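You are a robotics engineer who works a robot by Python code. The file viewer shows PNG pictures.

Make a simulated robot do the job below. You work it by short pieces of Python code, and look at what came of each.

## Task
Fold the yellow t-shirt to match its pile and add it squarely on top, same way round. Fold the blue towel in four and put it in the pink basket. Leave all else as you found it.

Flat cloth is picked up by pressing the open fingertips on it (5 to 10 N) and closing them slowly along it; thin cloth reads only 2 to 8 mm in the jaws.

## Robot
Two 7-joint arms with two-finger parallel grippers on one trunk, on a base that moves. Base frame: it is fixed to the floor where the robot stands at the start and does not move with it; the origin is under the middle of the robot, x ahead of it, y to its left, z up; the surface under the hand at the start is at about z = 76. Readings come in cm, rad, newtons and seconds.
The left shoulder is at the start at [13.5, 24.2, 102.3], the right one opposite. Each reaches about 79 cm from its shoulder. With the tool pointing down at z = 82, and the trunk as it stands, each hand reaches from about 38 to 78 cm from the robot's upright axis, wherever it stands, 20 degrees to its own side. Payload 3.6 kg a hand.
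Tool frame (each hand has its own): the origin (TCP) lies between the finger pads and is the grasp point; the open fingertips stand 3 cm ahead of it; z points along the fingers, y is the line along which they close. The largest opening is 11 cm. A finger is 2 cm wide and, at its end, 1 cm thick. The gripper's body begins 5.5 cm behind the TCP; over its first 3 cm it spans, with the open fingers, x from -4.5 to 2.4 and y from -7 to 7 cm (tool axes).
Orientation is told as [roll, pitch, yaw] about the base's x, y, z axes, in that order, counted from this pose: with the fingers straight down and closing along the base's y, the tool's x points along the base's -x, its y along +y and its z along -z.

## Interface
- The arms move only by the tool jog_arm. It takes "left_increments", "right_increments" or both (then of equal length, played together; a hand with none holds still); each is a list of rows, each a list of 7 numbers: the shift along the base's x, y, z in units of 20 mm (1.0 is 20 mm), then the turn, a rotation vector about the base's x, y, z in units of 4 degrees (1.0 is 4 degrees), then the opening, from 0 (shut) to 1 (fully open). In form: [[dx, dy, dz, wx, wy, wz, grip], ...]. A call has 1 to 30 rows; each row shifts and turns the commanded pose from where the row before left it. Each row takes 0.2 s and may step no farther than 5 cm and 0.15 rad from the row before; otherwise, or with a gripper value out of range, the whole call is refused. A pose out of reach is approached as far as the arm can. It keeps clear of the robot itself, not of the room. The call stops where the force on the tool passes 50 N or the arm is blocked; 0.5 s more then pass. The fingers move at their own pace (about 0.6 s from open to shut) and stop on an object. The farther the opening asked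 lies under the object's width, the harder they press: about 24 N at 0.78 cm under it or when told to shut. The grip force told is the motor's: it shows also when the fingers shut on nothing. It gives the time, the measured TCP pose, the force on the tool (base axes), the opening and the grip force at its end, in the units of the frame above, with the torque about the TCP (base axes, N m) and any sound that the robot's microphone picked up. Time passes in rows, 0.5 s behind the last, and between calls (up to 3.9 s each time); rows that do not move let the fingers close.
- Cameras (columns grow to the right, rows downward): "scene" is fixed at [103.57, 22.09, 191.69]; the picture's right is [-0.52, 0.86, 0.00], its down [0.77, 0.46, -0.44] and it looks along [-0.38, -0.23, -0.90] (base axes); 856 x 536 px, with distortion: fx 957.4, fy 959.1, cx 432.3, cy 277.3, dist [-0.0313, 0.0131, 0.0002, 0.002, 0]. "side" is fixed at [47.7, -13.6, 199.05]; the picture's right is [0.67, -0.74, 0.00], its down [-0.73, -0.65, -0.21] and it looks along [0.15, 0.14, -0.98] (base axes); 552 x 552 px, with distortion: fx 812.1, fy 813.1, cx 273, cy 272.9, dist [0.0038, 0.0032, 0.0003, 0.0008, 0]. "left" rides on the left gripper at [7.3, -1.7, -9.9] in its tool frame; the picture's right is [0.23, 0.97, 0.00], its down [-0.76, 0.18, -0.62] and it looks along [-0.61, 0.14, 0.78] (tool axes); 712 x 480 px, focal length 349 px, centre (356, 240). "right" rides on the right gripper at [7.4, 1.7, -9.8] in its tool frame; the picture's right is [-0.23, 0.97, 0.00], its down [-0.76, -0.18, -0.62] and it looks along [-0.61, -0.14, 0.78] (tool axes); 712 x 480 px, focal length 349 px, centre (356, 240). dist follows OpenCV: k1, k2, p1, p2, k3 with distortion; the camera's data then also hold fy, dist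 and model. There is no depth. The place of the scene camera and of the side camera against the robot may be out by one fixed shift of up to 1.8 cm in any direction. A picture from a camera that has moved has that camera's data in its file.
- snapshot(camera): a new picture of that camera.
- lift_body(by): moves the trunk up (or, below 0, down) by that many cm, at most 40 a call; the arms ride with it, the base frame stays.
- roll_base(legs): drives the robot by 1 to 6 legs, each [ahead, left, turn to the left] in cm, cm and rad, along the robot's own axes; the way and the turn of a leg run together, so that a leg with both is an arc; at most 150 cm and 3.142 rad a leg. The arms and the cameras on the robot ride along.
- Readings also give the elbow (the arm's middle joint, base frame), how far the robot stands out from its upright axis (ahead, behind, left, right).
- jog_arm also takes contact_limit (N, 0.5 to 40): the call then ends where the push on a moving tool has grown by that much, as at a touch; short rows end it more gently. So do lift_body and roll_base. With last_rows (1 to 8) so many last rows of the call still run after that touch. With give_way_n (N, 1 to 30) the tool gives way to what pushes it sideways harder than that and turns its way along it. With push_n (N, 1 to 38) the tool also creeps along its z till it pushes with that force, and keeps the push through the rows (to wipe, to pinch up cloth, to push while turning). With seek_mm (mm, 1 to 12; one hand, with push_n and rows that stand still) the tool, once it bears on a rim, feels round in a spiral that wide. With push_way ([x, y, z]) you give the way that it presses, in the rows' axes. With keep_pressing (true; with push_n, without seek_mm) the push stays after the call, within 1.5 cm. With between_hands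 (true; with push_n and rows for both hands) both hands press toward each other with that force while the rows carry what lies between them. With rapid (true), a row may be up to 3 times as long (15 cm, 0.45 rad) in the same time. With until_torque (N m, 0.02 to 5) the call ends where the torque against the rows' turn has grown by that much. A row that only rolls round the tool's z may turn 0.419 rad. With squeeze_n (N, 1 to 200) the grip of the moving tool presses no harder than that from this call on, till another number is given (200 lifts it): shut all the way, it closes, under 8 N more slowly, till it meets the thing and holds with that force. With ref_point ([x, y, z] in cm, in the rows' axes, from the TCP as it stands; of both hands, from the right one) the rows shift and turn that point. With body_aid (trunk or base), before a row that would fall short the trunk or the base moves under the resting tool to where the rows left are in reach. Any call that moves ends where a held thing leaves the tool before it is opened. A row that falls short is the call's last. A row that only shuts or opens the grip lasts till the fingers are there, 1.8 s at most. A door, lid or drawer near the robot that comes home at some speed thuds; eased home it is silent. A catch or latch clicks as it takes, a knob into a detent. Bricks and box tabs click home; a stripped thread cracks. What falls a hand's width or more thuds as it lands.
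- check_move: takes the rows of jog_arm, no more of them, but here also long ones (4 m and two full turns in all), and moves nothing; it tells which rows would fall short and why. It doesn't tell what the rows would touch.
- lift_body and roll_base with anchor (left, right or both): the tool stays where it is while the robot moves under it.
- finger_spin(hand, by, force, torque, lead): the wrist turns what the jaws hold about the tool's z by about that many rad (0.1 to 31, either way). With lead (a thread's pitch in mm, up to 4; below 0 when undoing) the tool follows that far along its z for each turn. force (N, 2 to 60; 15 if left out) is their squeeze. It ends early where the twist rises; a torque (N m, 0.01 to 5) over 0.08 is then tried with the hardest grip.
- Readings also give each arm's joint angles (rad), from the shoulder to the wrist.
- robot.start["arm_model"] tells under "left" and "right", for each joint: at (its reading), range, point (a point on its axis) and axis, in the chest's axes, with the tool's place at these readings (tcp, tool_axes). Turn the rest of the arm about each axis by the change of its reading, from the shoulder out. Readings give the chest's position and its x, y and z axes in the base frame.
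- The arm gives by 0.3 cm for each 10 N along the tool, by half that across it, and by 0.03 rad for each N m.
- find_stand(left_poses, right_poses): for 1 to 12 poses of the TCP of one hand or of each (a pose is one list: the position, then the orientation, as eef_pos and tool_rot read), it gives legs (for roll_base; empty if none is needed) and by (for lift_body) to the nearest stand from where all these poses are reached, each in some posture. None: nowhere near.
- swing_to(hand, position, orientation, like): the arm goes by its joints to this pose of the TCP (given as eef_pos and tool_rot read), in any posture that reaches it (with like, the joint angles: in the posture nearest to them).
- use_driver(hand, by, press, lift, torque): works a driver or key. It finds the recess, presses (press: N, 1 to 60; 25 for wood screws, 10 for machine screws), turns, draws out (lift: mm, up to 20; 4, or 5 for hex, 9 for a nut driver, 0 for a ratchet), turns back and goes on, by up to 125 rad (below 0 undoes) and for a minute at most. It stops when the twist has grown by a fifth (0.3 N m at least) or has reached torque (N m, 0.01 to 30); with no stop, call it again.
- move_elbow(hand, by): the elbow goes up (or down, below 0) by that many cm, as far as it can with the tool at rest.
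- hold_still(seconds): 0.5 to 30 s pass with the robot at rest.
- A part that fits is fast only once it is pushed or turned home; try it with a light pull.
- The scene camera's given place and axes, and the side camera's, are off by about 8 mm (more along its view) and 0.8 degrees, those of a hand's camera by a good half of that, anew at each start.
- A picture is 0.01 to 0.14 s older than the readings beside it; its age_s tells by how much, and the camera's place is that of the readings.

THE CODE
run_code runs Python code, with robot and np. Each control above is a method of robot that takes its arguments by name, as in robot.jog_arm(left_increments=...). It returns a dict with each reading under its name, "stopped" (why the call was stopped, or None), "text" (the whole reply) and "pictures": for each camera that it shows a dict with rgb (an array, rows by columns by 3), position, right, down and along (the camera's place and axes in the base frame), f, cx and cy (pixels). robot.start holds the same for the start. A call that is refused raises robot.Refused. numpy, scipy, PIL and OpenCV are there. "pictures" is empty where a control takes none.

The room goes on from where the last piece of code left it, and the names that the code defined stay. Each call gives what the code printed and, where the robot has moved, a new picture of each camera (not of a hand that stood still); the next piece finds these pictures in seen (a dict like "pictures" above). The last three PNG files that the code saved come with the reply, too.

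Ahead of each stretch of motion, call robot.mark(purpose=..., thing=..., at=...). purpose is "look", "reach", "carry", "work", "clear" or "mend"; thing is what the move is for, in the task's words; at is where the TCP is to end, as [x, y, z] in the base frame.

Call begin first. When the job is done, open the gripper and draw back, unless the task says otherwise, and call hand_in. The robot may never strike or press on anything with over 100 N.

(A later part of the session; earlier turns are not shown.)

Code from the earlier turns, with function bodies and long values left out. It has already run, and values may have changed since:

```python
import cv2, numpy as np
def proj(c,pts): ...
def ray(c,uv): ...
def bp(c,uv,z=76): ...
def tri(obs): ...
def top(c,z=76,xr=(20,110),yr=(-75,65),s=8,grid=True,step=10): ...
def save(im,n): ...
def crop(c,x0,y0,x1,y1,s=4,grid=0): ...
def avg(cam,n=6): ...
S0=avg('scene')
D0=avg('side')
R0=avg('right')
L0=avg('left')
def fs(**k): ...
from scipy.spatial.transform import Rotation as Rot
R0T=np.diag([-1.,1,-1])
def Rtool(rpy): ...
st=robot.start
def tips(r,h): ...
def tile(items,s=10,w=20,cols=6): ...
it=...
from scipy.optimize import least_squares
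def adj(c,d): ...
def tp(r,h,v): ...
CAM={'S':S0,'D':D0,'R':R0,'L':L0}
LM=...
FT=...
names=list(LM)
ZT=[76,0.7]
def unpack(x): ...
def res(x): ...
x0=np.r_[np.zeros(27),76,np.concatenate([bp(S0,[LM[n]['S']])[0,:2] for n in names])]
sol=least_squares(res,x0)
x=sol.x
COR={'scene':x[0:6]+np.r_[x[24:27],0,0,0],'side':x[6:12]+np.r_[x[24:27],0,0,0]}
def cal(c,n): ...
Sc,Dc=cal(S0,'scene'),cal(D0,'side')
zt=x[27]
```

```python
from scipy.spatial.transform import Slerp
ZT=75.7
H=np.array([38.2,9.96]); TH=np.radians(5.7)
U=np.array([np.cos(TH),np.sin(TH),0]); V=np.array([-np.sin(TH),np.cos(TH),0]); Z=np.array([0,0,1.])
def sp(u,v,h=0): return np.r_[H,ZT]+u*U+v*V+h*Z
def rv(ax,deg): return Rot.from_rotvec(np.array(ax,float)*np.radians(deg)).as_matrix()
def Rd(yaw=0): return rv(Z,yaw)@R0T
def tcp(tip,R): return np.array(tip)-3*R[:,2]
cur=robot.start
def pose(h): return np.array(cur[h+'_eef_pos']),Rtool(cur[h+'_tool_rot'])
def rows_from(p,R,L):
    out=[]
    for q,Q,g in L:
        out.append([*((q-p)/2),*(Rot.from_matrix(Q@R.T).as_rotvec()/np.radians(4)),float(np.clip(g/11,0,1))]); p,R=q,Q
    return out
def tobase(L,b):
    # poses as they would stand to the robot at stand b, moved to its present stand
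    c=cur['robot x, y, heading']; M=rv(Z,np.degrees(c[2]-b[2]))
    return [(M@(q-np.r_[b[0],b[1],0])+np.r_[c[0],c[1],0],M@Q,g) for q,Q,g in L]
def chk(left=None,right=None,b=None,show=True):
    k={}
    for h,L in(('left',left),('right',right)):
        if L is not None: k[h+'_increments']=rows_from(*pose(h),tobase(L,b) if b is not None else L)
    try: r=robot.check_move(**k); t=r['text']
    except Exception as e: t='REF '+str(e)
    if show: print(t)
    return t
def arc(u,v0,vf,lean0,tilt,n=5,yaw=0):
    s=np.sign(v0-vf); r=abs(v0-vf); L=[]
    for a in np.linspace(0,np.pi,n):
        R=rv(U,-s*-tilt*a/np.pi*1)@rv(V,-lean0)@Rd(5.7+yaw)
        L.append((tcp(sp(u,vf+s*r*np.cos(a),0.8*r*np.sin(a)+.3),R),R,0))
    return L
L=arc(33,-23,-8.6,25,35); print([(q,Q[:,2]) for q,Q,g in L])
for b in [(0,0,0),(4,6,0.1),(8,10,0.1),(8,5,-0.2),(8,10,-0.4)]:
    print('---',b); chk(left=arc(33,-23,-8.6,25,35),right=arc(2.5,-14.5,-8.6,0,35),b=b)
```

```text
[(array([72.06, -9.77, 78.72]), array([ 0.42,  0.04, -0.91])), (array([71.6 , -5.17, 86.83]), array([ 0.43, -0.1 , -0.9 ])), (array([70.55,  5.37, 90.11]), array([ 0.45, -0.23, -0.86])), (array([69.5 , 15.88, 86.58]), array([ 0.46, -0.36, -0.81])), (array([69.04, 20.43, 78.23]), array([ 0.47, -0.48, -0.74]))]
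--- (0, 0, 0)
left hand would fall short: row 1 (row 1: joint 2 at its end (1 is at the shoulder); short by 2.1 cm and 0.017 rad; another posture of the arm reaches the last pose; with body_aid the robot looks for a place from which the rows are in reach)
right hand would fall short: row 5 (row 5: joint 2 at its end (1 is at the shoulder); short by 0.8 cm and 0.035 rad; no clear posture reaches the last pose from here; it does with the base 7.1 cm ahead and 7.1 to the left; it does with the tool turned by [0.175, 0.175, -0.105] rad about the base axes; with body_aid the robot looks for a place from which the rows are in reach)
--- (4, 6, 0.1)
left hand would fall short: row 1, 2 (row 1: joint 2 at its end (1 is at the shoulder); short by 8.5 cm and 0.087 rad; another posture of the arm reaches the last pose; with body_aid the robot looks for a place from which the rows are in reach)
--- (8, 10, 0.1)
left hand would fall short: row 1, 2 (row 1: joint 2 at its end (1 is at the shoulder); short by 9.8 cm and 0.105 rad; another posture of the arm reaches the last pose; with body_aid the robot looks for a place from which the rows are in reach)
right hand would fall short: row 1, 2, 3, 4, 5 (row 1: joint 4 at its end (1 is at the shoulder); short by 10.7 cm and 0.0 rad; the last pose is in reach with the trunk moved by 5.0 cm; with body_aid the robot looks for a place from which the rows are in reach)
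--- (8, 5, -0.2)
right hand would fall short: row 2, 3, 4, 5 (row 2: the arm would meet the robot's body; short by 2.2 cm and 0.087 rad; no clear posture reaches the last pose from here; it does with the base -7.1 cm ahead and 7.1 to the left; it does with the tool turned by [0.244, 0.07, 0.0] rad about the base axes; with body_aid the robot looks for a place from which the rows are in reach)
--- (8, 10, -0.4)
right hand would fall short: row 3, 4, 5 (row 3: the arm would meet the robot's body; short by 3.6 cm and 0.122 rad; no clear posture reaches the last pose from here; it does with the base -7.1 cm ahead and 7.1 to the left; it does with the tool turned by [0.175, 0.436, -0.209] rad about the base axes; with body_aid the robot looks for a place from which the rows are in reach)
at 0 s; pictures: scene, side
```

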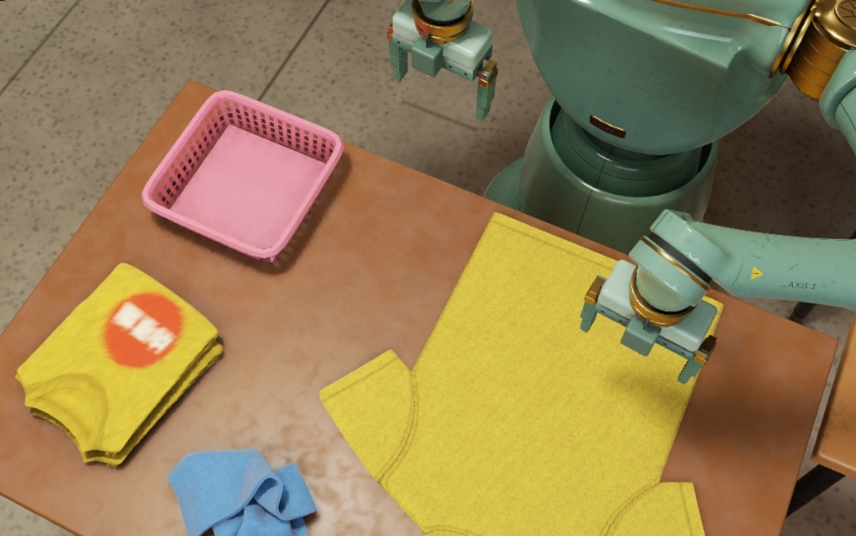

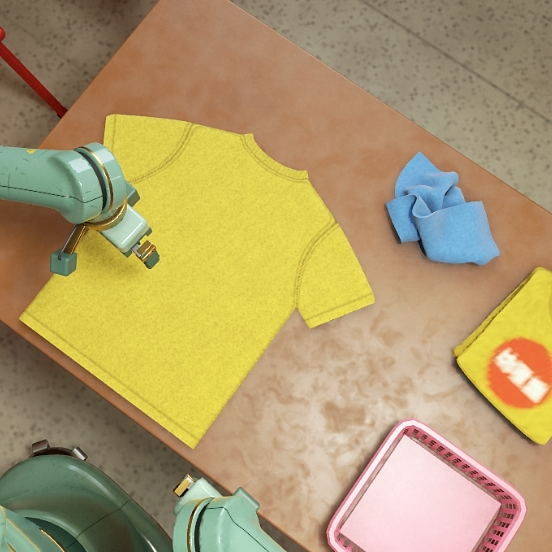

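```python
import time,re
def short(t): return 'OK' if 'fall short' not in t else ' | '.join(re.findall(r'(\w+ hand) would fall short: (row [\d, ]+)\(row \d+: ([^;]*); short by ([\d.]+)',t).__repr__().split('\n'))
t0=time.time()
for b in [(0,0,-0.1),(2,0,-0.1),(0,0,-0.2),(2,3,-0.15),(2,5,-0.2),(0,5,-0.25),(3,8,-0.3),(3,10,-0.4),(0,10,-0.4)]:
    t=chk(left=arc(33,-23,-8.6,20,35),right=arc(2.5,-14.5,-8.6,0,30),b=b,show=False); print(b,short(t))
print(time.time()-t0, t)
```

```text
(0, 0, -0.1) [('right hand', 'row 5 ', 'joint 2 at its end (1 is at the shoulder)', '2.8')]
(2, 0, -0.1) [('right hand', 'row 5 ', 'joint 2 at its end (1 is at the shoulder)', '2.8')]
(0, 0, -0.2) [('right hand', 'row 4, 5 ', 'joint 2 at its end (1 is at the shoulder)', '1.7')]
(2, 3, -0.15) [('right hand', 'row 5 ', 'joint 2 at its end (1 is at the shoulder)', '1.8')]
(2, 5, -0.2) [('right hand', 'row 5 ', 'joint 2 at its end (1 is at the shoulder)', '1.7')]
(0, 5, -0.25) [('right hand', 'row 5 ', 'joint 2 at its end (1 is at the shoulder)', '3.7')]
(3, 8, -0.3) [('right hand', 'row 5 ', 'joint 2 at its end (1 is at the shoulder)', '2.6')]
(3, 10, -0.4) [('right hand', 'row 5 ', 'joint 2 at its end (1 is at the shoulder)', '4.0')]
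(0, 10, -0.4) [('right hand', 'row 4, 5 ', 'joint 2 at its end (1 is at the shoulder)', '0.3')]
2.304046630859375 right hand would fall short: row 4, 5 (row 4: joint 2 at its end (1 is at the shoulder); short by 0.3 cm and 0.017 rad; no clear posture reaches the last pose from here; it does with the base 0.0 cm ahead and 10.0 to the left; it does with the tool turned by [0.227, 0.122, 0.0] rad about the base axes; with body_aid the robot looks for a place from which the rows are in reach)
at 0 s; pictures: scene, side
```

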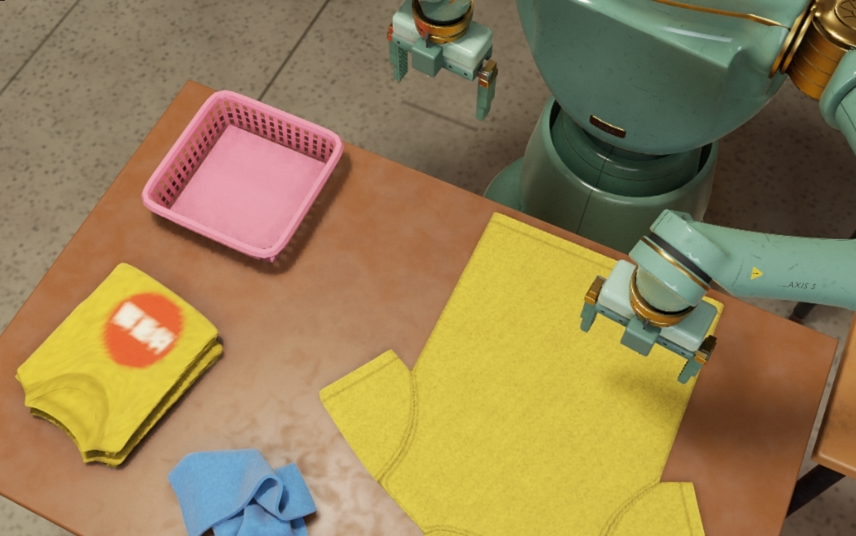

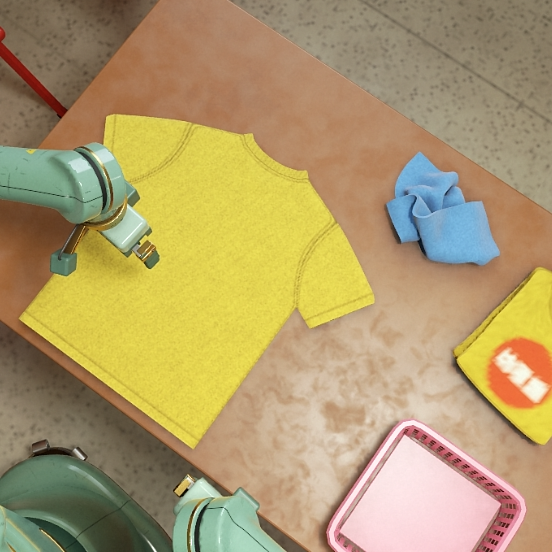

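```python
import itertools
for tl,ln in[(20,0),(15,0),(20,15),(20,-15)]:
  for b in [(0,0,0),(0,0,-0.1),(0,3,-0.1),(0,5,-0.15),(0,5,-0.25),(-2,8,-0.25),(0,10,-0.3),(-3,3,-0.1)]:
    t=chk(left=arc(33,-23,-8.6,22,35),right=arc(2.5,-14.5,-8.6,ln,tl),b=b,show=False); print(tl,ln,b,short(t))
```

```text
20 0 (0, 0, 0) [('left hand', 'row 1 ', 'joint 2 at its end (1 is at the shoulder)', '3.1')]
20 0 (0, 0, -0.1) OK
20 0 (0, 3, -0.1) [('left hand', 'row 1 ', 'joint 2 at its end (1 is at the shoulder)', '1.6')]
20 0 (0, 5, -0.15) [('left hand', 'row 1 ', 'joint 2 at its end (1 is at the shoulder)', '1.3')]
20 0 (0, 5, -0.25) OK
20 0 (-2, 8, -0.25) [('left hand', 'row 1 ', 'the arm is stretched', '2.2')]
20 0 (0, 10, -0.3) OK
20 0 (-3, 3, -0.1) [('left hand', 'row 1, 2 ', 'the arm is stretched', '4.9')]
15 0 (0, 0, 0) [('left hand', 'row 1 ', 'joint 2 at its end (1 is at the shoulder)', '3.1')]
15 0 (0, 0, -0.1) OK
15 0 (0, 3, -0.1) [('left hand', 'row 1 ', 'joint 2 at its end (1 is at the shoulder)', '1.6')]
15 0 (0, 5, -0.15) [('left hand', 'row 1 ', 'joint 2 at its end (1 is at the shoulder)', '1.3')]
15 0 (0, 5, -0.25) OK
15 0 (-2, 8, -0.25) [('left hand', 'row 1 ', 'the arm is stretched', '2.2')]
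15 0 (0, 10, -0.3) OK
15 0 (-3, 3, -0.1) [('left hand', 'row 1, 2 ', 'the arm is stretched', '4.9')]
20 15 (0, 0, 0) [('left hand', 'row 1 ', 'joint 2 at its end (1 is at the shoulder)', '3.1')]
20 15 (0, 0, -0.1) OK
20 15 (0, 3, -0.1) [('left hand', 'row 1 ', 'joint 2 at its end (1 is at the shoulder)', '1.6')]
20 15 (0, 5, -0.15) [('left hand', 'row 1 ', 'joint 2 at its end (1 is at the shoulder)', '1.3')]
20 15 (0, 5, -0.25) OK
20 15 (-2, 8, -0.25) [('left hand', 'row 1 ', 'the arm is stretched', '2.2')]
20 15 (0, 10, -0.3) OK
20 15 (-3, 3, -0.1) [('left hand', 'row 1, 2 ', 'the arm is stretched', '4.9')]
20 -15 (0, 0, 0) [('left hand', 'row 1 ', 'joint 2 at its end (1 is at the shoulder)', '3.1')]
20 -15 (0, 0, -0.1) OK
20 -15 (0, 3, -0.1) [('left hand', 'row 1 ', 'joint 2 at its end (1 is at the shoulder)', '1.6'), ('right hand', 'row 1 ', 'the arm would meet the other arm', '0.8')]
20 -15 (0, 5, -0.15) [('left hand', 'row 1 ', 'joint 2 at its end (1 is at the shoulder)', '1.3'), ('right hand', 'row 1 ', 'the arm would meet the other arm', '1.0')]
20 -15 (0, 5, -0.25) [('right hand', 'row 5 ', 'joint 2 at its end (1 is at the shoulder)', '2.0')]
20 -15 (-2, 8, -0.25) [('left hand', 'row 1 ', 'the arm is stretched', '2.2')]
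20 -15 (0, 10, -0.3) OK
20 -15 (-3, 3, -0.1) [('left hand', 'row 1, 2 ', 'the arm is stretched', '4.9'), ('right hand', 'row 2 ', 'the arm would meet the other arm', '3.4')]
at 0 s; pictures: scene, side
```

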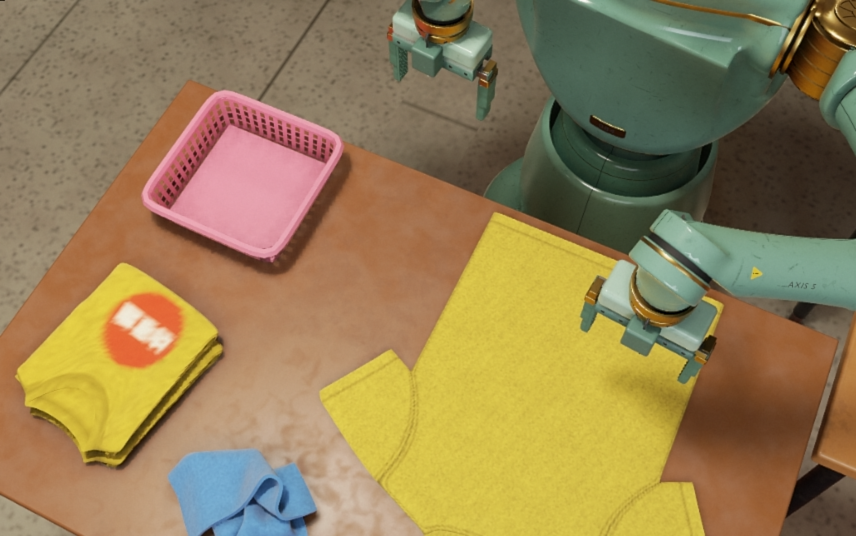

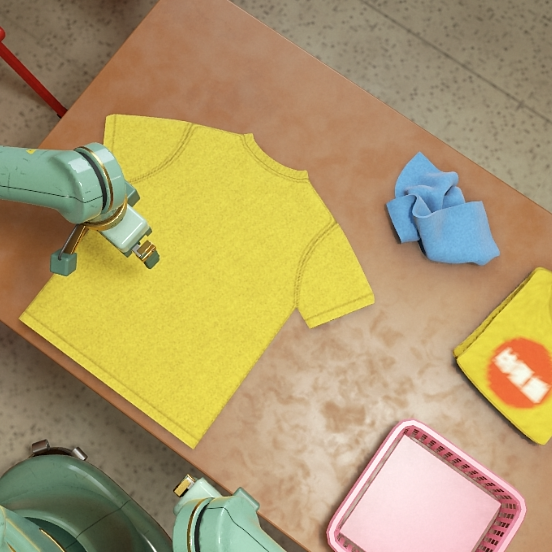

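```python
from scipy.interpolate import PchipInterpolator
def interp(W,n,ease=True,w=None):
    # W: list of (p,R,g) from the start; n rows along a smooth curve
    P_=np.array([a[0] for a in W]); Rs=Rot.from_matrix(np.array([a[1] for a in W])); G=np.array([a[2] for a in W],float)
    if w is None:
        w=np.maximum(np.linalg.norm(np.diff(P_,axis=0),axis=1),(Rs[1:]*Rs[:-1].inv()).magnitude()*22)+1e-3
    s=np.r_[0,np.cumsum(w)]; s/=s[-1]
    t=np.arange(1,n+1)/n
    if ease: t=t-0.55*np.sin(2*np.pi*t)/(2*np.pi)
    t=np.clip(t,0,1)
    pp=PchipInterpolator(s,P_)(t); rr=Slerp(s,Rs)(t).as_matrix(); gg=np.interp(t,s,G)
    return [(pp[i],rr[i],gg[i]) for i in range(n)]
GR={'left':11.,'right':11.}
def okrows(r,vmax): 
    r=np.array(r); return np.linalg.norm(r[:,:3],axis=1).max()*2<=vmax and np.linalg.norm(r[:,3:6],axis=1).max()*np.radians(4)<=0.147
def plan(left=None,right=None,vmax=4.5,nmin=2,ease=True,w=None):
    for n in range(nmin,200):
        out={}
        for h,W in(('left',left),('right',right)):
            if W is not None:
                p,R=pose(h); out[h]=rows_from(p,R,interp([(p,R,GR[h])]+list(W),n,ease,w))
        if all(okrows(r,vmax) for r in out.values()): return out
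def rep(r):
    print('t',r['time'],'stopped',r['stopped'],'base',r['robot x, y, heading'],'chest',r['chest position'])
    for h in('left','right'):
        R=Rtool(r[h+'_tool_rot'])
        print(h,'tcp',r[h+'_eef_pos'],'tip',np.array(r[h+'_eef_pos'])+3*R[:,2],'rot',r[h+'_tool_rot'],'F',r[h+'_force'],'open',r[h+'_opening'],r[h+'_grip_force'],'q',r[h+'_joint angles'])
def run(rows,quiet=False,**k):
    global cur
    n=len(next(iter(rows.values())))
    for i in range(0,n,30):
        r=robot.jog_arm(**{h+'_increments':v[i:i+30] for h,v in rows.items()},**k); cur=r
        for h,v in rows.items(): GR[h]=v[i:i+30][-1][6]*11
        if r['stopped']: break
    if not quiet: rep(r)
    if 'short' in r['text'] or r['stopped'] or 'sound' in r['text']: print([l for l in r['text'].split('\n') if not re.match(r'(left|right)_|time|trunk|robot x|stands|chest',l)])
    return r
def test(rows):
    t=robot.check_move(**{h+'_increments':v[:30] for h,v in rows.items()})['text']; print(len(next(iter(rows.values()))),t); return 'fall short' not in t
def go(left=None,right=None,vmax=4.5,nmin=2,ease=True,w=None,check=True,**k):
    rows=plan(left,right,vmax,nmin,ease,w)
    if check and not test(rows): print('NOT RUN'); return None
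    return run(rows,**k)
def drive(x,y,h,**k):
    global cur
    c=cur['robot x, y, heading']; d=np.array([x-c[0],y-c[1]]); dh=h-c[2]
    a=-(c[2]+dh/2); d=np.array([[np.cos(a),-np.sin(a)],[np.sin(a),np.cos(a)]])@d
    if abs(dh)>1e-6: d*=(dh/2)/np.sin(dh/2)
    cur=robot.roll_base(legs=[[float(d[0]),float(d[1]),float(dh)]],**k); rep(cur); return cur
def foldarc(u,vi,vend,lean,tilt,n=9,hend=1.2,hk=0.75):
    s=np.sign(vi-vend); r=abs(vi-vend)/2; vf=(vi+vend)/2; L=[]
    for a in np.linspace(0,np.pi,n):
        R=rv(U,s*tilt*a/np.pi)@rv(V,-lean)@Rd(5.7)
        L.append((tcp(sp(u,vf+s*r*np.cos(a),(hk*r+1)*np.sin(a)+hend*a/np.pi+.2),R),R,0))
    return L
for ln in(10,15,20):
  for b in [(1,1,-0.15),(2,2,-0.17),(3,2,-0.2),(3,4,-0.25),(4,3,-0.2),(5,3,-0.2),(3,6,-0.3)]:
    A=foldarc(33.1,-23.3,6.5,ln,40,5); B=foldarc(1.8,-14.5,-2.5,0,22,5)
    print(ln,b,short(chk(left=A,right=B,b=b,show=False)))
```

```text
10 (1, 1, -0.15) [('left hand', 'row 1 ', 'the arm is stretched', '1.9'), ('right hand', 'row 5 ', 'joint 2 at its end (1 is at the shoulder)', '1.1')]
10 (2, 2, -0.17) [('left hand', 'row 1 ', 'the arm is stretched', '0.7'), ('right hand', 'row 5 ', 'joint 2, 5 at its end (1 is at the shoulder)', '0.9')]
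10 (3, 2, -0.2) [('right hand', 'row 5 ', 'joint 2 at its end (1 is at the shoulder)', '2.2')]
10 (3, 4, -0.25) [('right hand', 'row 5 ', 'joint 2 at its end (1 is at the shoulder)', '2.0')]
10 (4, 3, -0.2) [('right hand', 'row 5 ', 'joint 2 at its end (1 is at the shoulder)', '1.4')]
10 (5, 3, -0.2) [('right hand', 'row 5 ', 'joint 2 at its end (1 is at the shoulder)', '1.4')]
10 (3, 6, -0.3) [('right hand', 'row 5 ', 'joint 2 at its end (1 is at the shoulder)', '2.0')]
15 (1, 1, -0.15) [('right hand', 'row 5 ', 'joint 2 at its end (1 is at the shoulder)', '1.1')]
15 (2, 2, -0.17) [('right hand', 'row 5 ', 'joint 2, 5 at its end (1 is at the shoulder)', '0.9')]
15 (3, 2, -0.2) [('right hand', 'row 5 ', 'joint 2 at its end (1 is at the shoulder)', '2.2')]
15 (3, 4, -0.25) [('right hand', 'row 5 ', 'joint 2 at its end (1 is at the shoulder)', '2.0')]
15 (4, 3, -0.2) [('right hand', 'row 5 ', 'joint 2 at its end (1 is at the shoulder)', '1.4')]
15 (5, 3, -0.2) [('right hand', 'row 5 ', 'joint 2 at its end (1 is at the shoulder)', '1.4')]
15 (3, 6, -0.3) [('right hand', 'row 5 ', 'joint 2 at its end (1 is at the shoulder)', '2.0')]
20 (1, 1, -0.15) [('right hand', 'row 5 ', 'joint 2 at its end (1 is at the shoulder)', '1.1')]
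20 (2, 2, -0.17) [('right hand', 'row 5 ', 'joint 2, 5 at its end (1 is at the shoulder)', '0.9')]
20 (3, 2, -0.2) [('right hand', 'row 5 ', 'joint 2 at its end (1 is at the shoulder)', '2.2')]
20 (3, 4, -0.25) [('right hand', 'row 5 ', 'joint 2 at its end (1 is at the shoulder)', '2.0')]
20 (4, 3, -0.2) [('right hand', 'row 5 ', 'joint 2 at its end (1 is at the shoulder)', '1.4')]
20 (5, 3, -0.2) [('right hand', 'row 5 ', 'joint 2 at its end (1 is at the shoulder)', '1.4')]
20 (3, 6, -0.3) [('right hand', 'row 5 ', 'joint 2 at its end (1 is at the shoulder)', '2.0')]
at 0 s; pictures: scene, side
```

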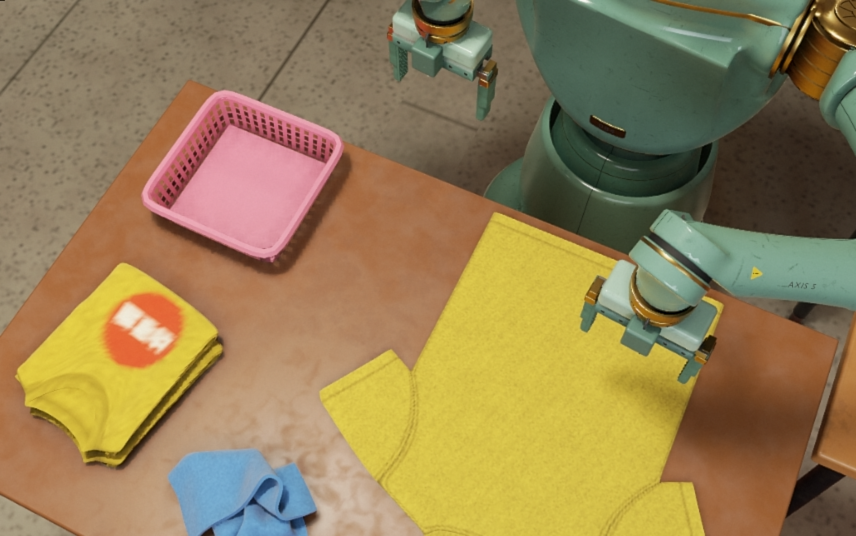

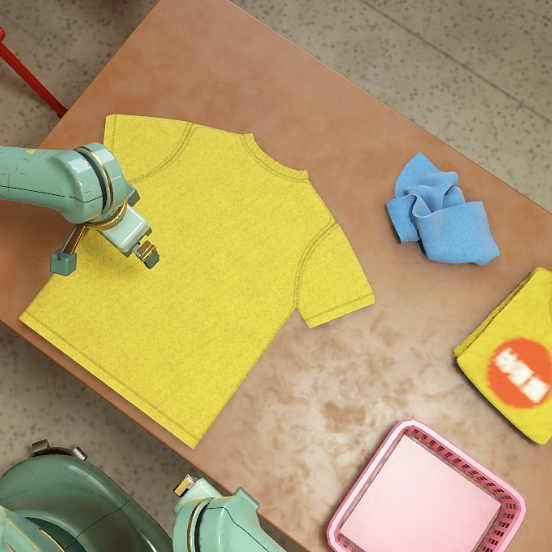

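```python
RL=rv(V,-15)@Rd(5.7); RR=Rd(5.7)
pl=tcp(sp(33.1,-22.9,3),RL); pr=tcp(sp(1.8,-14.2,3),RR)
robot.mark(purpose='reach',thing='yellow t-shirt',at=list(map(float,pl)))
drive(2,2,-0.17)
go(left=[(pl,RL,3.6)],right=[(pr,RR,3.4)],nmin=8)
```

```text
t 1.1 stopped None base [1.7, 1.57, -0.172] chest [13.22, -0.18, 102.96]
left tcp [59.82, 11.44, 93.42] tip [59.78 11.45 90.42] rot [0.0, 0.012, -0.175] F [-0.2, -0.2, 0.2] open 11.0 0.1 q [2.072, 0.709, -1.485, 1.719, 2.508, -2.183, 1.798]
right tcp [36.26, -20.98, 96.32] tip [ 36.27 -20.97  93.32] rot [0.004, -0.003, -0.173] F [0.2, 0.4, -0.1] open 11.0 0.0 q [2.105, 0.798, -1.26, 2.349, -1.936, 2.229, -2.316]
10 every row is in reach
t 4.2 stopped None base [1.69, 1.55, -0.17] chest [13.22, -0.23, 103.01]
left tcp [72.56, -9.65, 81.61] tip [73.34 -9.57 78.71] rot [0.002, -0.263, 0.096] F [0.0, -0.1, 0.0] open 3.6 0.1 q [1.824, -0.129, -1.482, 0.63, 1.749, -1.724, 1.573]
right tcp [41.37, -4.03, 81.78] tip [41.37 -4.03 78.78] rot [0.0, 0.001, 0.1] F [0.0, 0.2, -0.1] open 3.4 0.1 q [1.836, 0.197, -1.569, 2.03, -2.258, 1.937, -2.213]
at 4 s; pictures: scene, right, left, side
```

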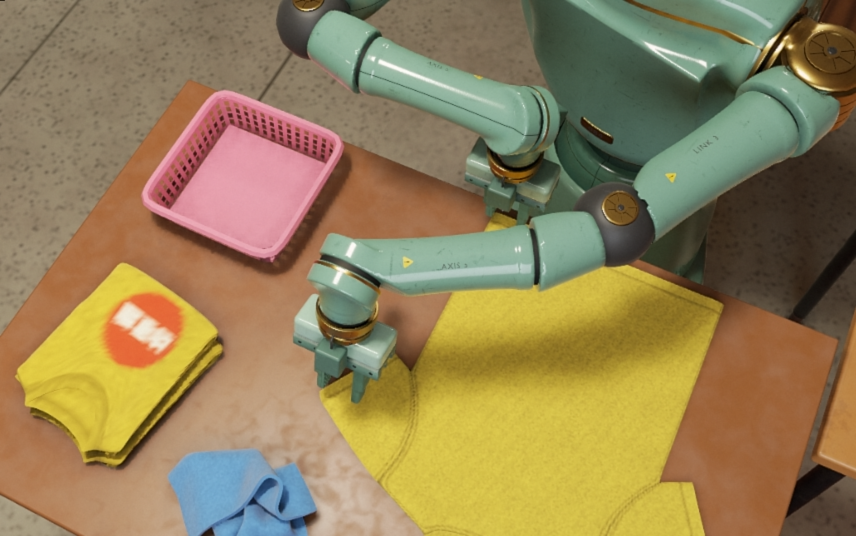

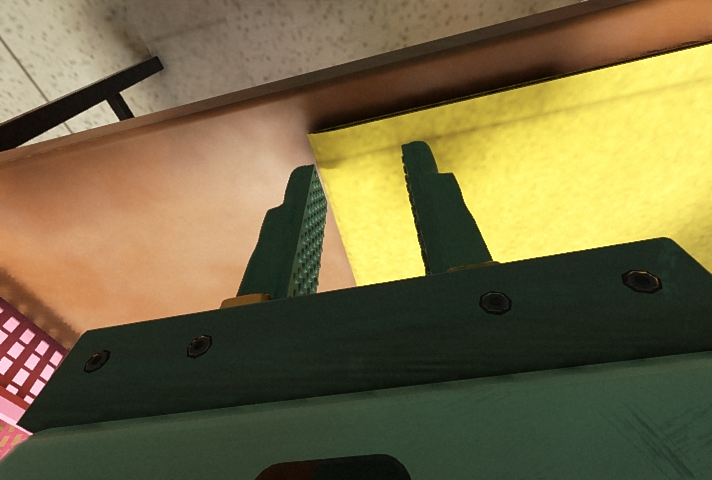

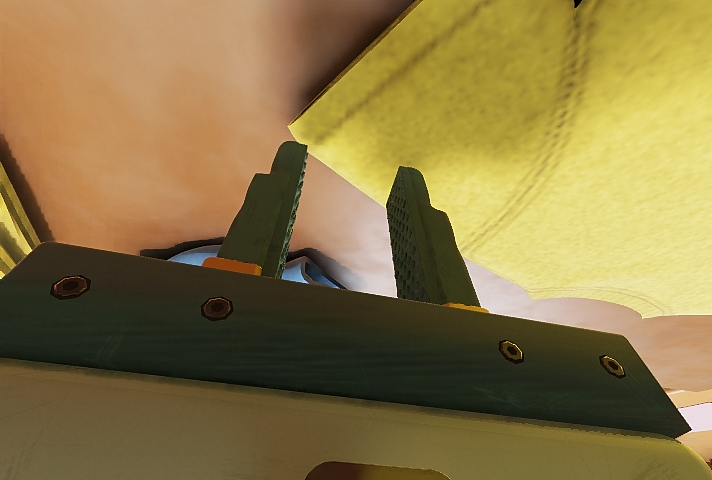

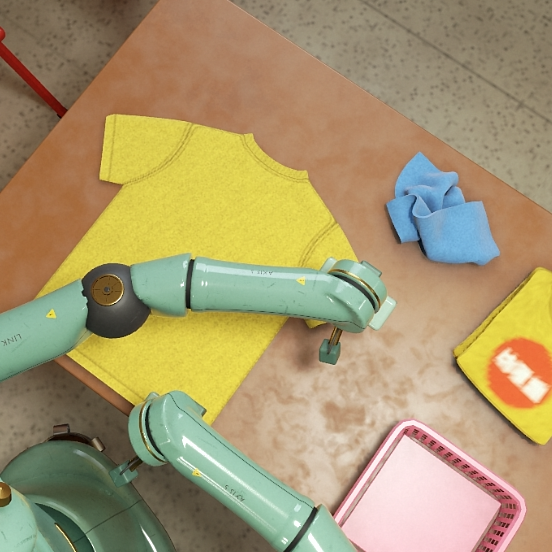

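```python
def uvw(p): 
    d=np.array(p).reshape(-1,3)-np.r_[H,ZT]; return np.c_[d@U,d@V,d[:,2]]
def over(c,h,r=None,s=3,box=(250,100,470,260)):
    r=r or cur; o=r[h+'_opening']; im=crop(c,*box,s,20)
    for sg in(-1,1):
        pts=proj(c,[tp(r,h,[a,sg*(o/2+b),3]) for a,b in[(1,0),(1,1),(-1,1),(-1,0)]])
        cv2.polylines(im,[np.int32((pts-box[:2]+.5)*s)],True,(255,0,0),1)
    return im
cr,cl=seen['right'],seen['left']
save(np.hstack([over(cr,'right',s=3),over(cl,'left',s=3)]),'a.png')
print(uvw(bp(cr,[(308,134)],75.9)),uvw(bp(cl,[(288,125)],75.9)))
save(np.hstack([crop(cr,290,100,400,150,6),crop(cl,270,85,380,135,6)]),'b.png')
```

```text
[[ -0.06 -16.11   0.2 ]] [[ 32.71 -26.25   0.2 ]]
at 4 s; pictures: a.png, b.png
```

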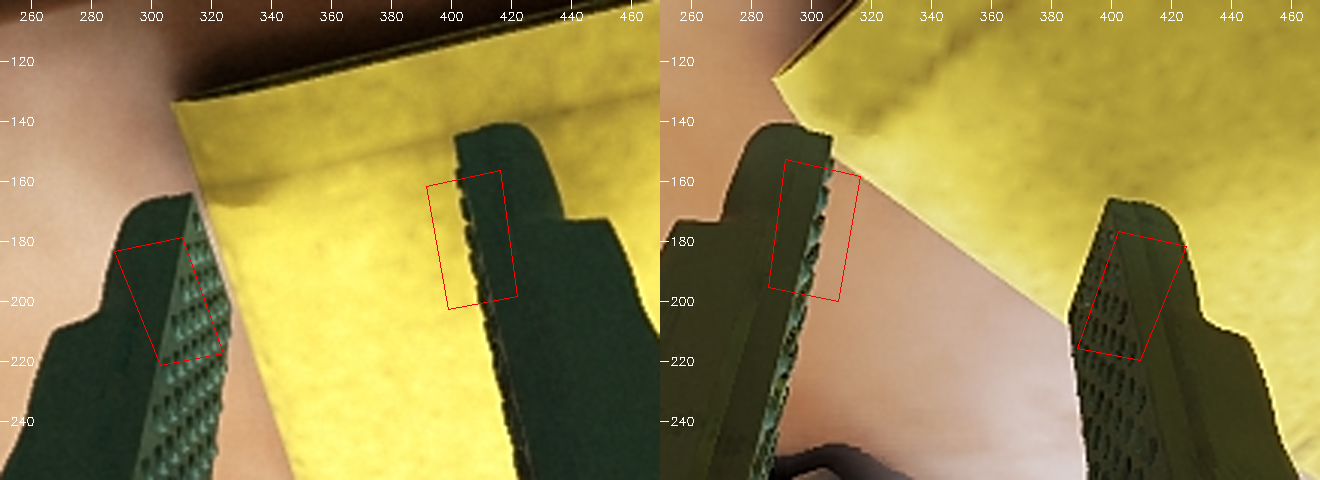

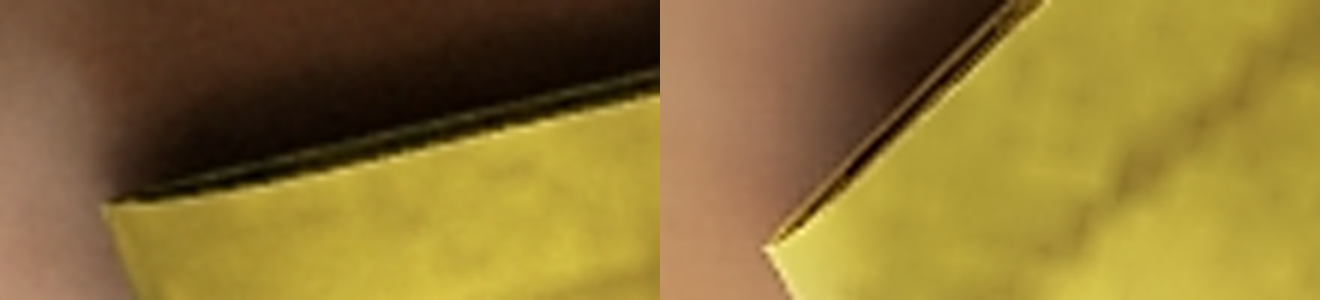

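```python
save(np.vstack([over(R0,'right',st,3,(170,100,570,240)),over(L0,'left',st,3,(150,100,550,240))]),'a.png')
Sn=cal(seen['scene'],'scene')
def over2(c,h,box,s=8,zz=3):
    o=cur[h+'_opening']; im=crop(c,*box,s,20)
    for sg in(-1,1):
        pts=proj(c,[tp(cur,h,[a,sg*(o/2+b),zz]) for a,b in[(1,0),(1,1),(-1,1),(-1,0)]])
        cv2.polylines(im,[np.int32((pts-box[:2]+.5)*s)],True,(255,0,0),1)
    return im
save(np.hstack([over2(Sn,'left',(300,340,380,420)),over2(Sn,'right',(470,170,550,250))]),'b.png')
```

```text
at 4 s; pictures: a.png, b.png
```

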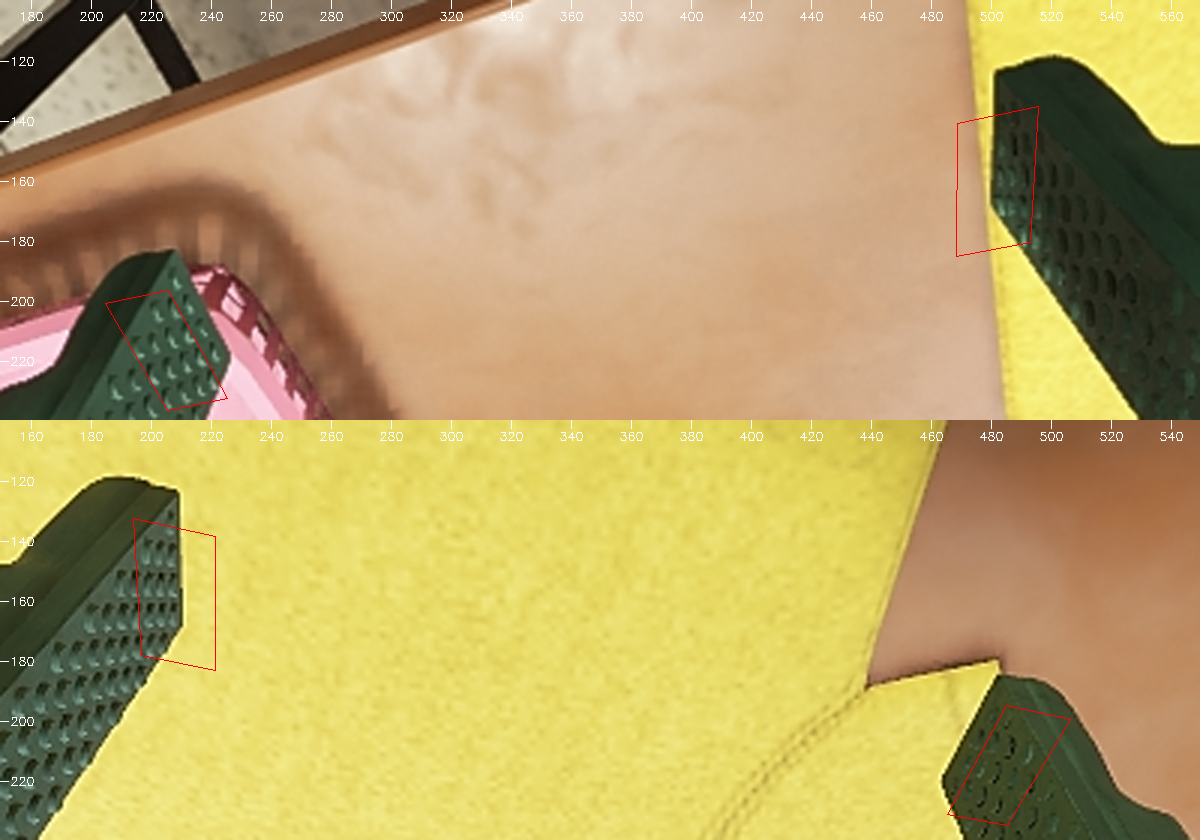

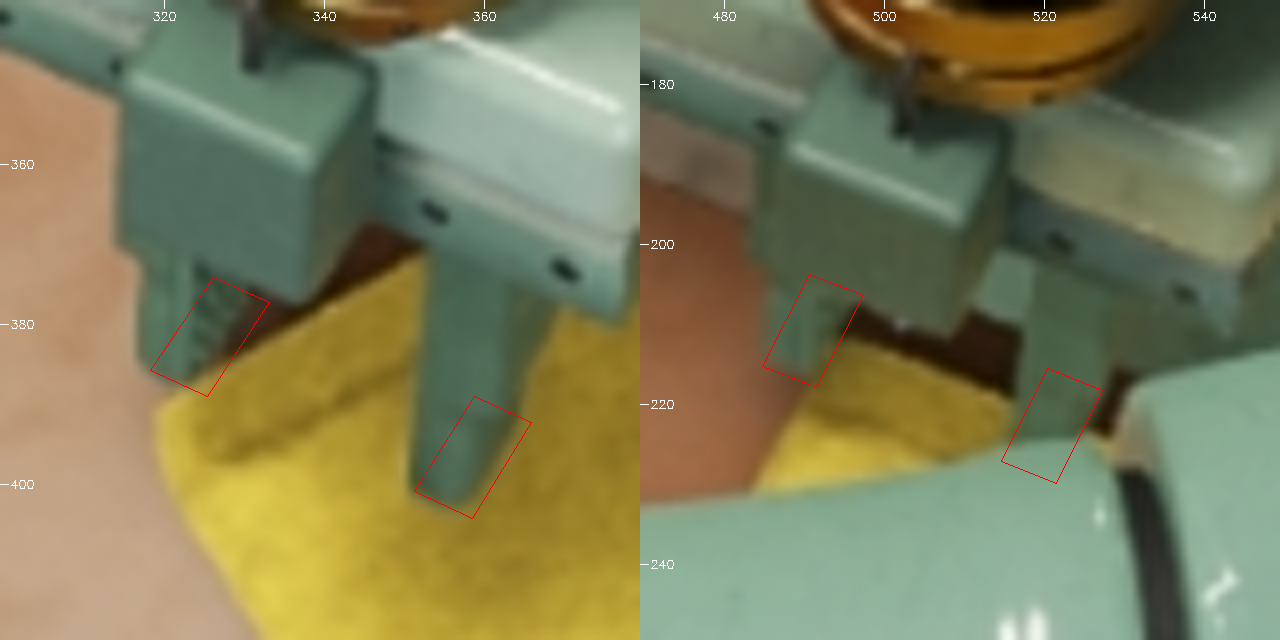

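```python
def hadj(c,d,R):
    return adj(c,np.r_[R@d[:3],R@d[3:]])
OBS={'right':[(R0,st,[1,-5.5,3],(227.5,183)),(R0,st,[-1,-5.5,3],(246,218)),(R0,st,[1,5.5,3],(501,124)),(R0,st,[-1,5.5,3],(499.5,168)),(cr,cur,[1,-1.7,3],(313,164)),(cr,cur,[-1,-1.7,3],(326,202)),(cr,cur,[1,1.7,3],(401,145))],
'left':[(L0,st,[1,-5.5,3],(209,123)),(L0,st,[-1,-5.5,3],(210,168)),(L0,st,[1,5.5,3],(482.5,184)),(L0,st,[-1,5.5,3],(463.5,219)),(cl,cur,[1,-1.8,3],(307,145)),(cl,cur,[1,1.8,3],(398.5,165.5)),(cl,cur,[-1,1.8,3],(386,204))]}
HC={}
for h in OBS:
    def f(d): return np.r_[np.concatenate([proj(hadj(c,d,Rtool(r[h+'_tool_rot'])),tp(r,h,v))[0]-uv for c,r,v,uv in OBS[h]]),d[:3]/0.6,d[3:]/0.007]
    s=least_squares(f,np.zeros(6)); HC[h]=s.x; print(h,s.x[:3],np.degrees(s.x[3:]),s.fun)
def hc(c,h,r=None): return hadj(c,HC[h],Rtool((r or cur)[h+'_tool_rot']))
for z in(75.6,76,76.4): print(uvw(bp(hc(cr,'right'),[(308,134)],z)),uvw(bp(hc(cl,'left'),[(288,125)],z)))
print(tri([(hc(cr,'right'),(308,134)),(hc(R0,'right',st),(489,72.3))]))
```

```text
right [-0.6  -0.37  0.13] [ 0.15 -0.39 -0.11] [-1.07 -1.66  0.53  1.64 -0.37 -1.58 -0.35  2.04  1.44 -1.34  2.14  1.83 -2.05 -0.44 -1.   -0.62  0.22  0.36 -0.96 -0.27]
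left [-0.51  0.35  0.16] [-0.1  -0.33 -0.13] [ 0.2  -0.59  0.5   2.09  0.82 -1.08 -0.34  2.02  1.42 -1.04 -0.65 -1.74 -2.17  0.75 -0.84  0.59  0.27 -0.25 -0.82 -0.33]
[[  0.73 -16.56  -0.1 ]] [[ 33.58 -25.89  -0.1 ]]
[[  0.58 -16.46   0.3 ]] [[ 33.27 -25.85   0.3 ]]
[[  0.44 -16.37   0.7 ]] [[ 32.97 -25.8    0.7 ]]
(array([40.42, -6.35, 76.05]), [0.0205042460229704, 0.020504246022954926])
at 4 s; pictures: none, as the robot has not moved
```

```python
pl=tcp(sp(33.2,-22.75,1.2),RL); pr=tcp(sp(2.2,-14.05,1.0),RR)
robot.mark(purpose='reach',thing='yellow t-shirt',at=list(map(float,pl-Z)))
go(left=[(pl,RL,3.6)],right=[(pr,RR,3.4)],nmin=3,quiet=True)
def still(n,hs=('left','right')): return {h:[[0,0,0,0,0,0,GR[h]/11]]*n for h in hs}
r=run(still(5),push_n=7,push_way=[0,0,-1]); print(r['text'])
```

```text
3 every row is in reach
t 6.6 stopped None base [1.69, 1.55, -0.17] chest [13.12, -0.22, 103.02]
left tcp [72.71, -9.53, 78.81] tip [73.49 -9.45 75.91] rot [0.0, -0.264, 0.105] F [-1.4, 0.9, 8.4] open 3.6 0.1 q [1.775, -0.148, -1.492, 0.579, 1.696, -1.658, 1.531]
right tcp [41.76, -3.8, 79.23] tip [41.76 -3.79 76.23] rot [0.004, -0.002, 0.1] F [1.2, -0.1, 6.3] open 3.4 0.1 q [1.792, 0.194, -1.616, 2.004, -2.295, 1.885, -2.204]
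time: 6.6
left_eef_pos: [72.71, -9.53, 78.81]
left_tool_rot: [0.0, -0.264, 0.105]
left_force: [-1.4, 0.9, 8.4]
left_mean force: [-0.07, 0.13, 1.56]
left_torque: [-0.08, 0.04, 0.0]
left_opening: 3.6
left_grip_force: 0.1
left_joint angles: [1.775, -0.148, -1.492, 0.579, 1.696, -1.658, 1.531]
left_elbow: [47.71, 10.68, 98.99]
right_eef_pos: [41.76, -3.8, 79.23]
right_tool_rot: [0.004, -0.002, 0.1]
right_force: [1.2, -0.1, 6.3]
right_mean force: [0.11, 0.35, 3.83]
right_torque: [0.09, -0.06, -0.01]
right_opening: 3.4
right_grip_force: 0.1
right_joint angles: [1.792, 0.194, -1.616, 2.004, -2.295, 1.885, -2.204]
right_elbow: [40.8, -32.81, 98.99]
left joints allow a turn about the tool's z of: [4.538, -1.396]
right joints allow a turn about the tool's z of: [5.585, -0.873]
trunk travel left (down, up): [-14.3, 62.0]
robot x, y, heading: [1.69, 1.55, -0.17]
stands out: [75.0, 30.0, 30.0, 33.0]
chest position: [13.12, -0.22, 103.02]
chest axes: [[0.9331, -0.1635, -0.3203], [0.1726, 0.985, 0.0], [0.3155, -0.0553, 0.9473]]
at 7 s; pictures: scene, right, left, side
```

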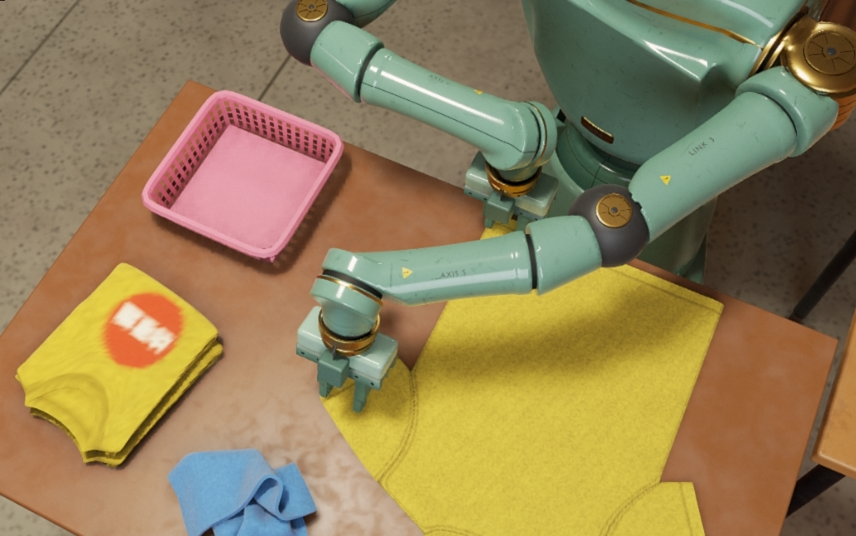

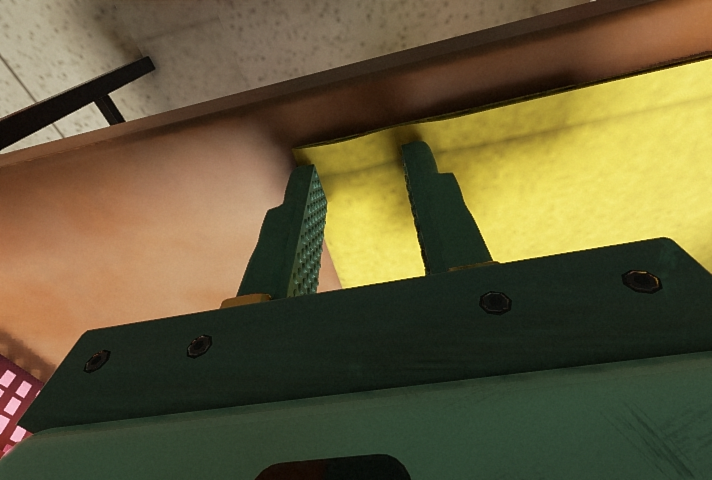

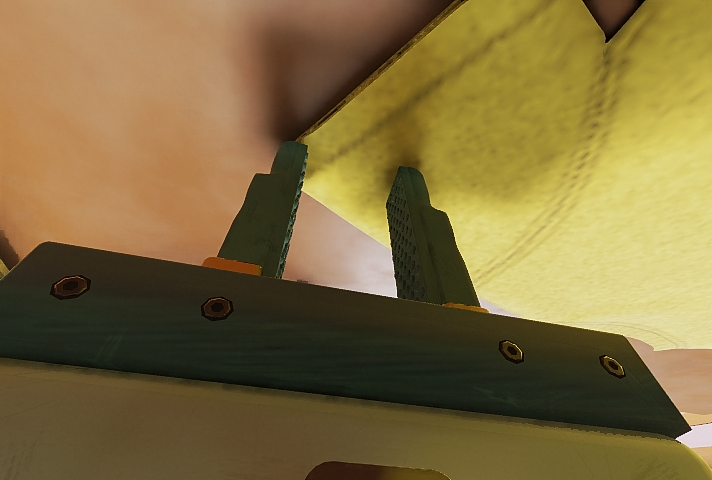

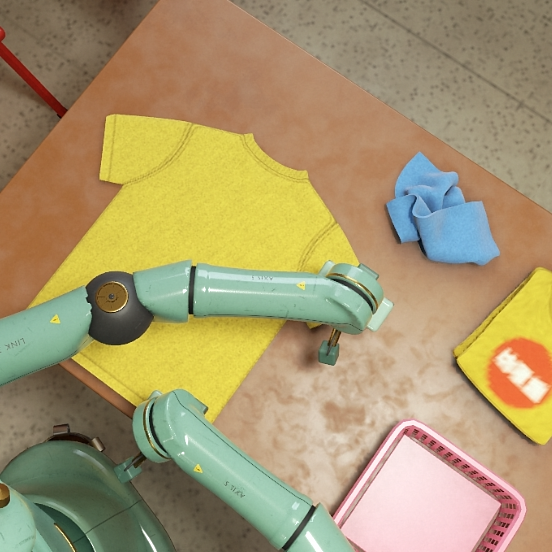

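```python
def pinchrows(dirs,n=8,end=0.6):
    out={}
    for h,d in dirs.items():
        g0=GR[h]; gs=list(np.linspace(g0,0.8,n))[1:]+[0,0,0]; L=[]; prev=g0
        for g in gs:
            ge=max(g,end); s=np.array(d)*(prev-ge)/2; prev=ge
            L.append([*(s/2),0,0,0,g/11])
        out[h]=L
    return out
robot.mark(purpose='work',thing='yellow t-shirt',at=list(map(float,pose('left')[0]+1.5*V)))
r=run(pinchrows({'left':V,'right':V}),push_n=7,push_way=[0,0,-1])
```

```text
t 8.9 stopped None base [1.69, 1.55, -0.17] chest [13.13, -0.26, 103.0]
left tcp [72.53, -8.14, 78.81] tip [73.31 -8.06 75.91] rot [0.0, -0.265, 0.101] F [0.1, -2.1, 7.8] open 0.34 16.7 q [1.77, -0.061, -1.492, 0.721, 1.7, -1.682, 1.59]
right tcp [41.6, -2.57, 79.23] tip [41.6  -2.55 76.23] rot [0.005, -0.002, 0.096] F [0.8, -1.6, 6.3] open 0.43 19.3 q [1.792, 0.152, -1.614, 1.979, -2.295, 1.887, -2.185]
at 9 s; pictures: scene, right, left, side
```

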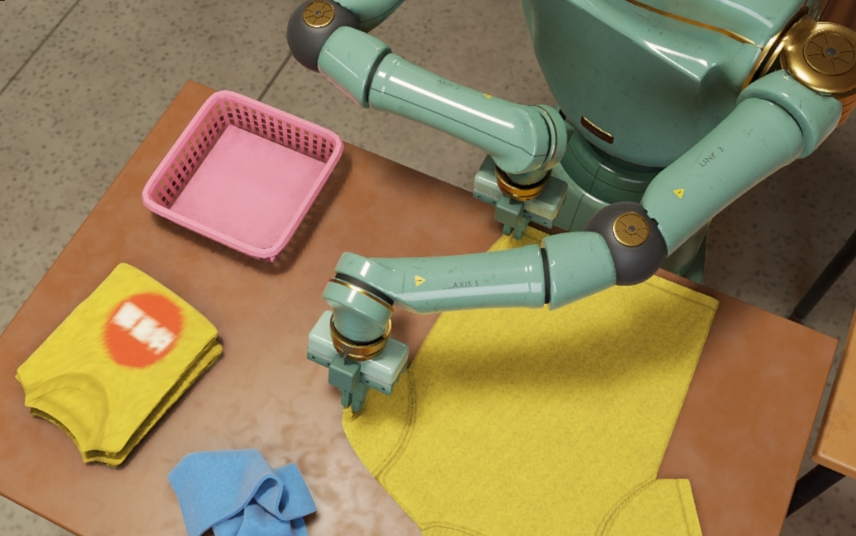

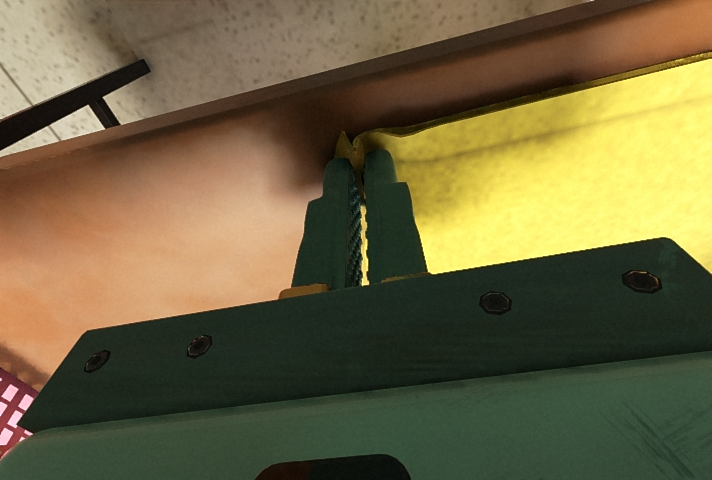

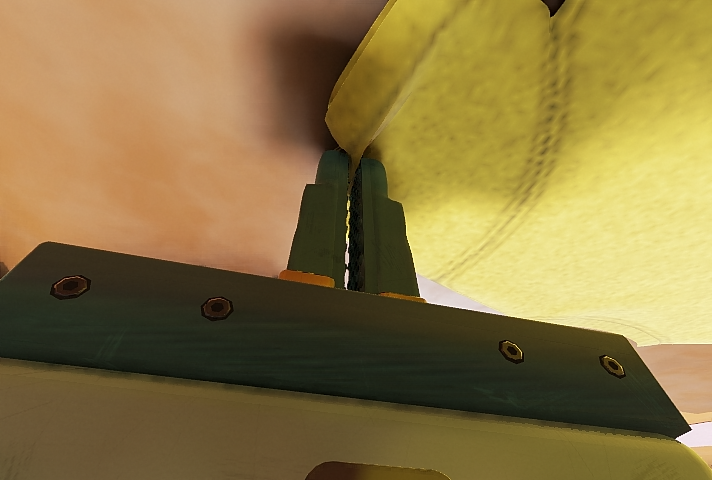

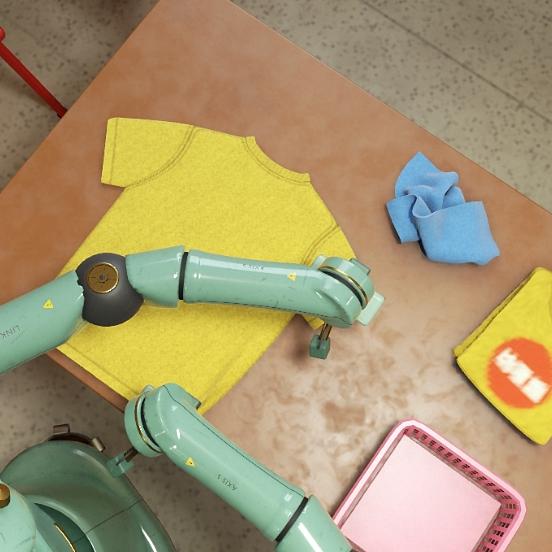

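```python
Dn=cal(seen['side'],'side'); Sn=cal(seen['scene'],'scene')
print('hemL',uvw(bp(Sn,[(718,299)],75.9)),'tipL',uvw(bp(Dn,[(108,118.5)],75.9)),uvw(bp(Dc,[(105.3,115)],75.9)))
AL=foldarc(33.15,-21.4,2.0,15,40,9,hend=1.3); AR=foldarc(2.15,-12.8,-6.4,0,20,9,hend=1.1,hk=0.8)
robot.mark(purpose='work',thing='yellow t-shirt',at=list(map(float,AL[-1][0])))
test(plan(AL[1:],AR[1:],vmax=2.5,w=np.ones(8)))
go(left=AL[1:6],right=AR[1:6],vmax=2.5,w=np.ones(5))
```

```text
hemL [[-0.23 15.77  0.2 ]] tipL [[33.53 25.52  0.2 ]] [[33.74 26.24  0.2 ]]
24 every row is in reach
15 every row is in reach
t 12.4 stopped None base [1.69, 1.55, -0.17] chest [13.23, -0.19, 103.01]
left tcp [70.84, 9.38, 88.11] tip [71.73  8.24 85.48] rot [-0.45, -0.235, 0.213] F [-0.5, -0.1, -0.1] open 0.34 16.4 q [1.703, 0.747, -1.206, 1.576, 1.855, -1.545, 1.571]
right tcp [41.1, 2.62, 82.49] tip [41.16  1.96 79.56] rot [-0.224, 0.002, 0.101] F [0.4, -1.0, -0.8] open 0.42 19.8 q [1.972, -0.157, -1.669, 1.744, -2.201, 2.061, -2.218]
at 12 s; pictures: scene, right, left, side
```

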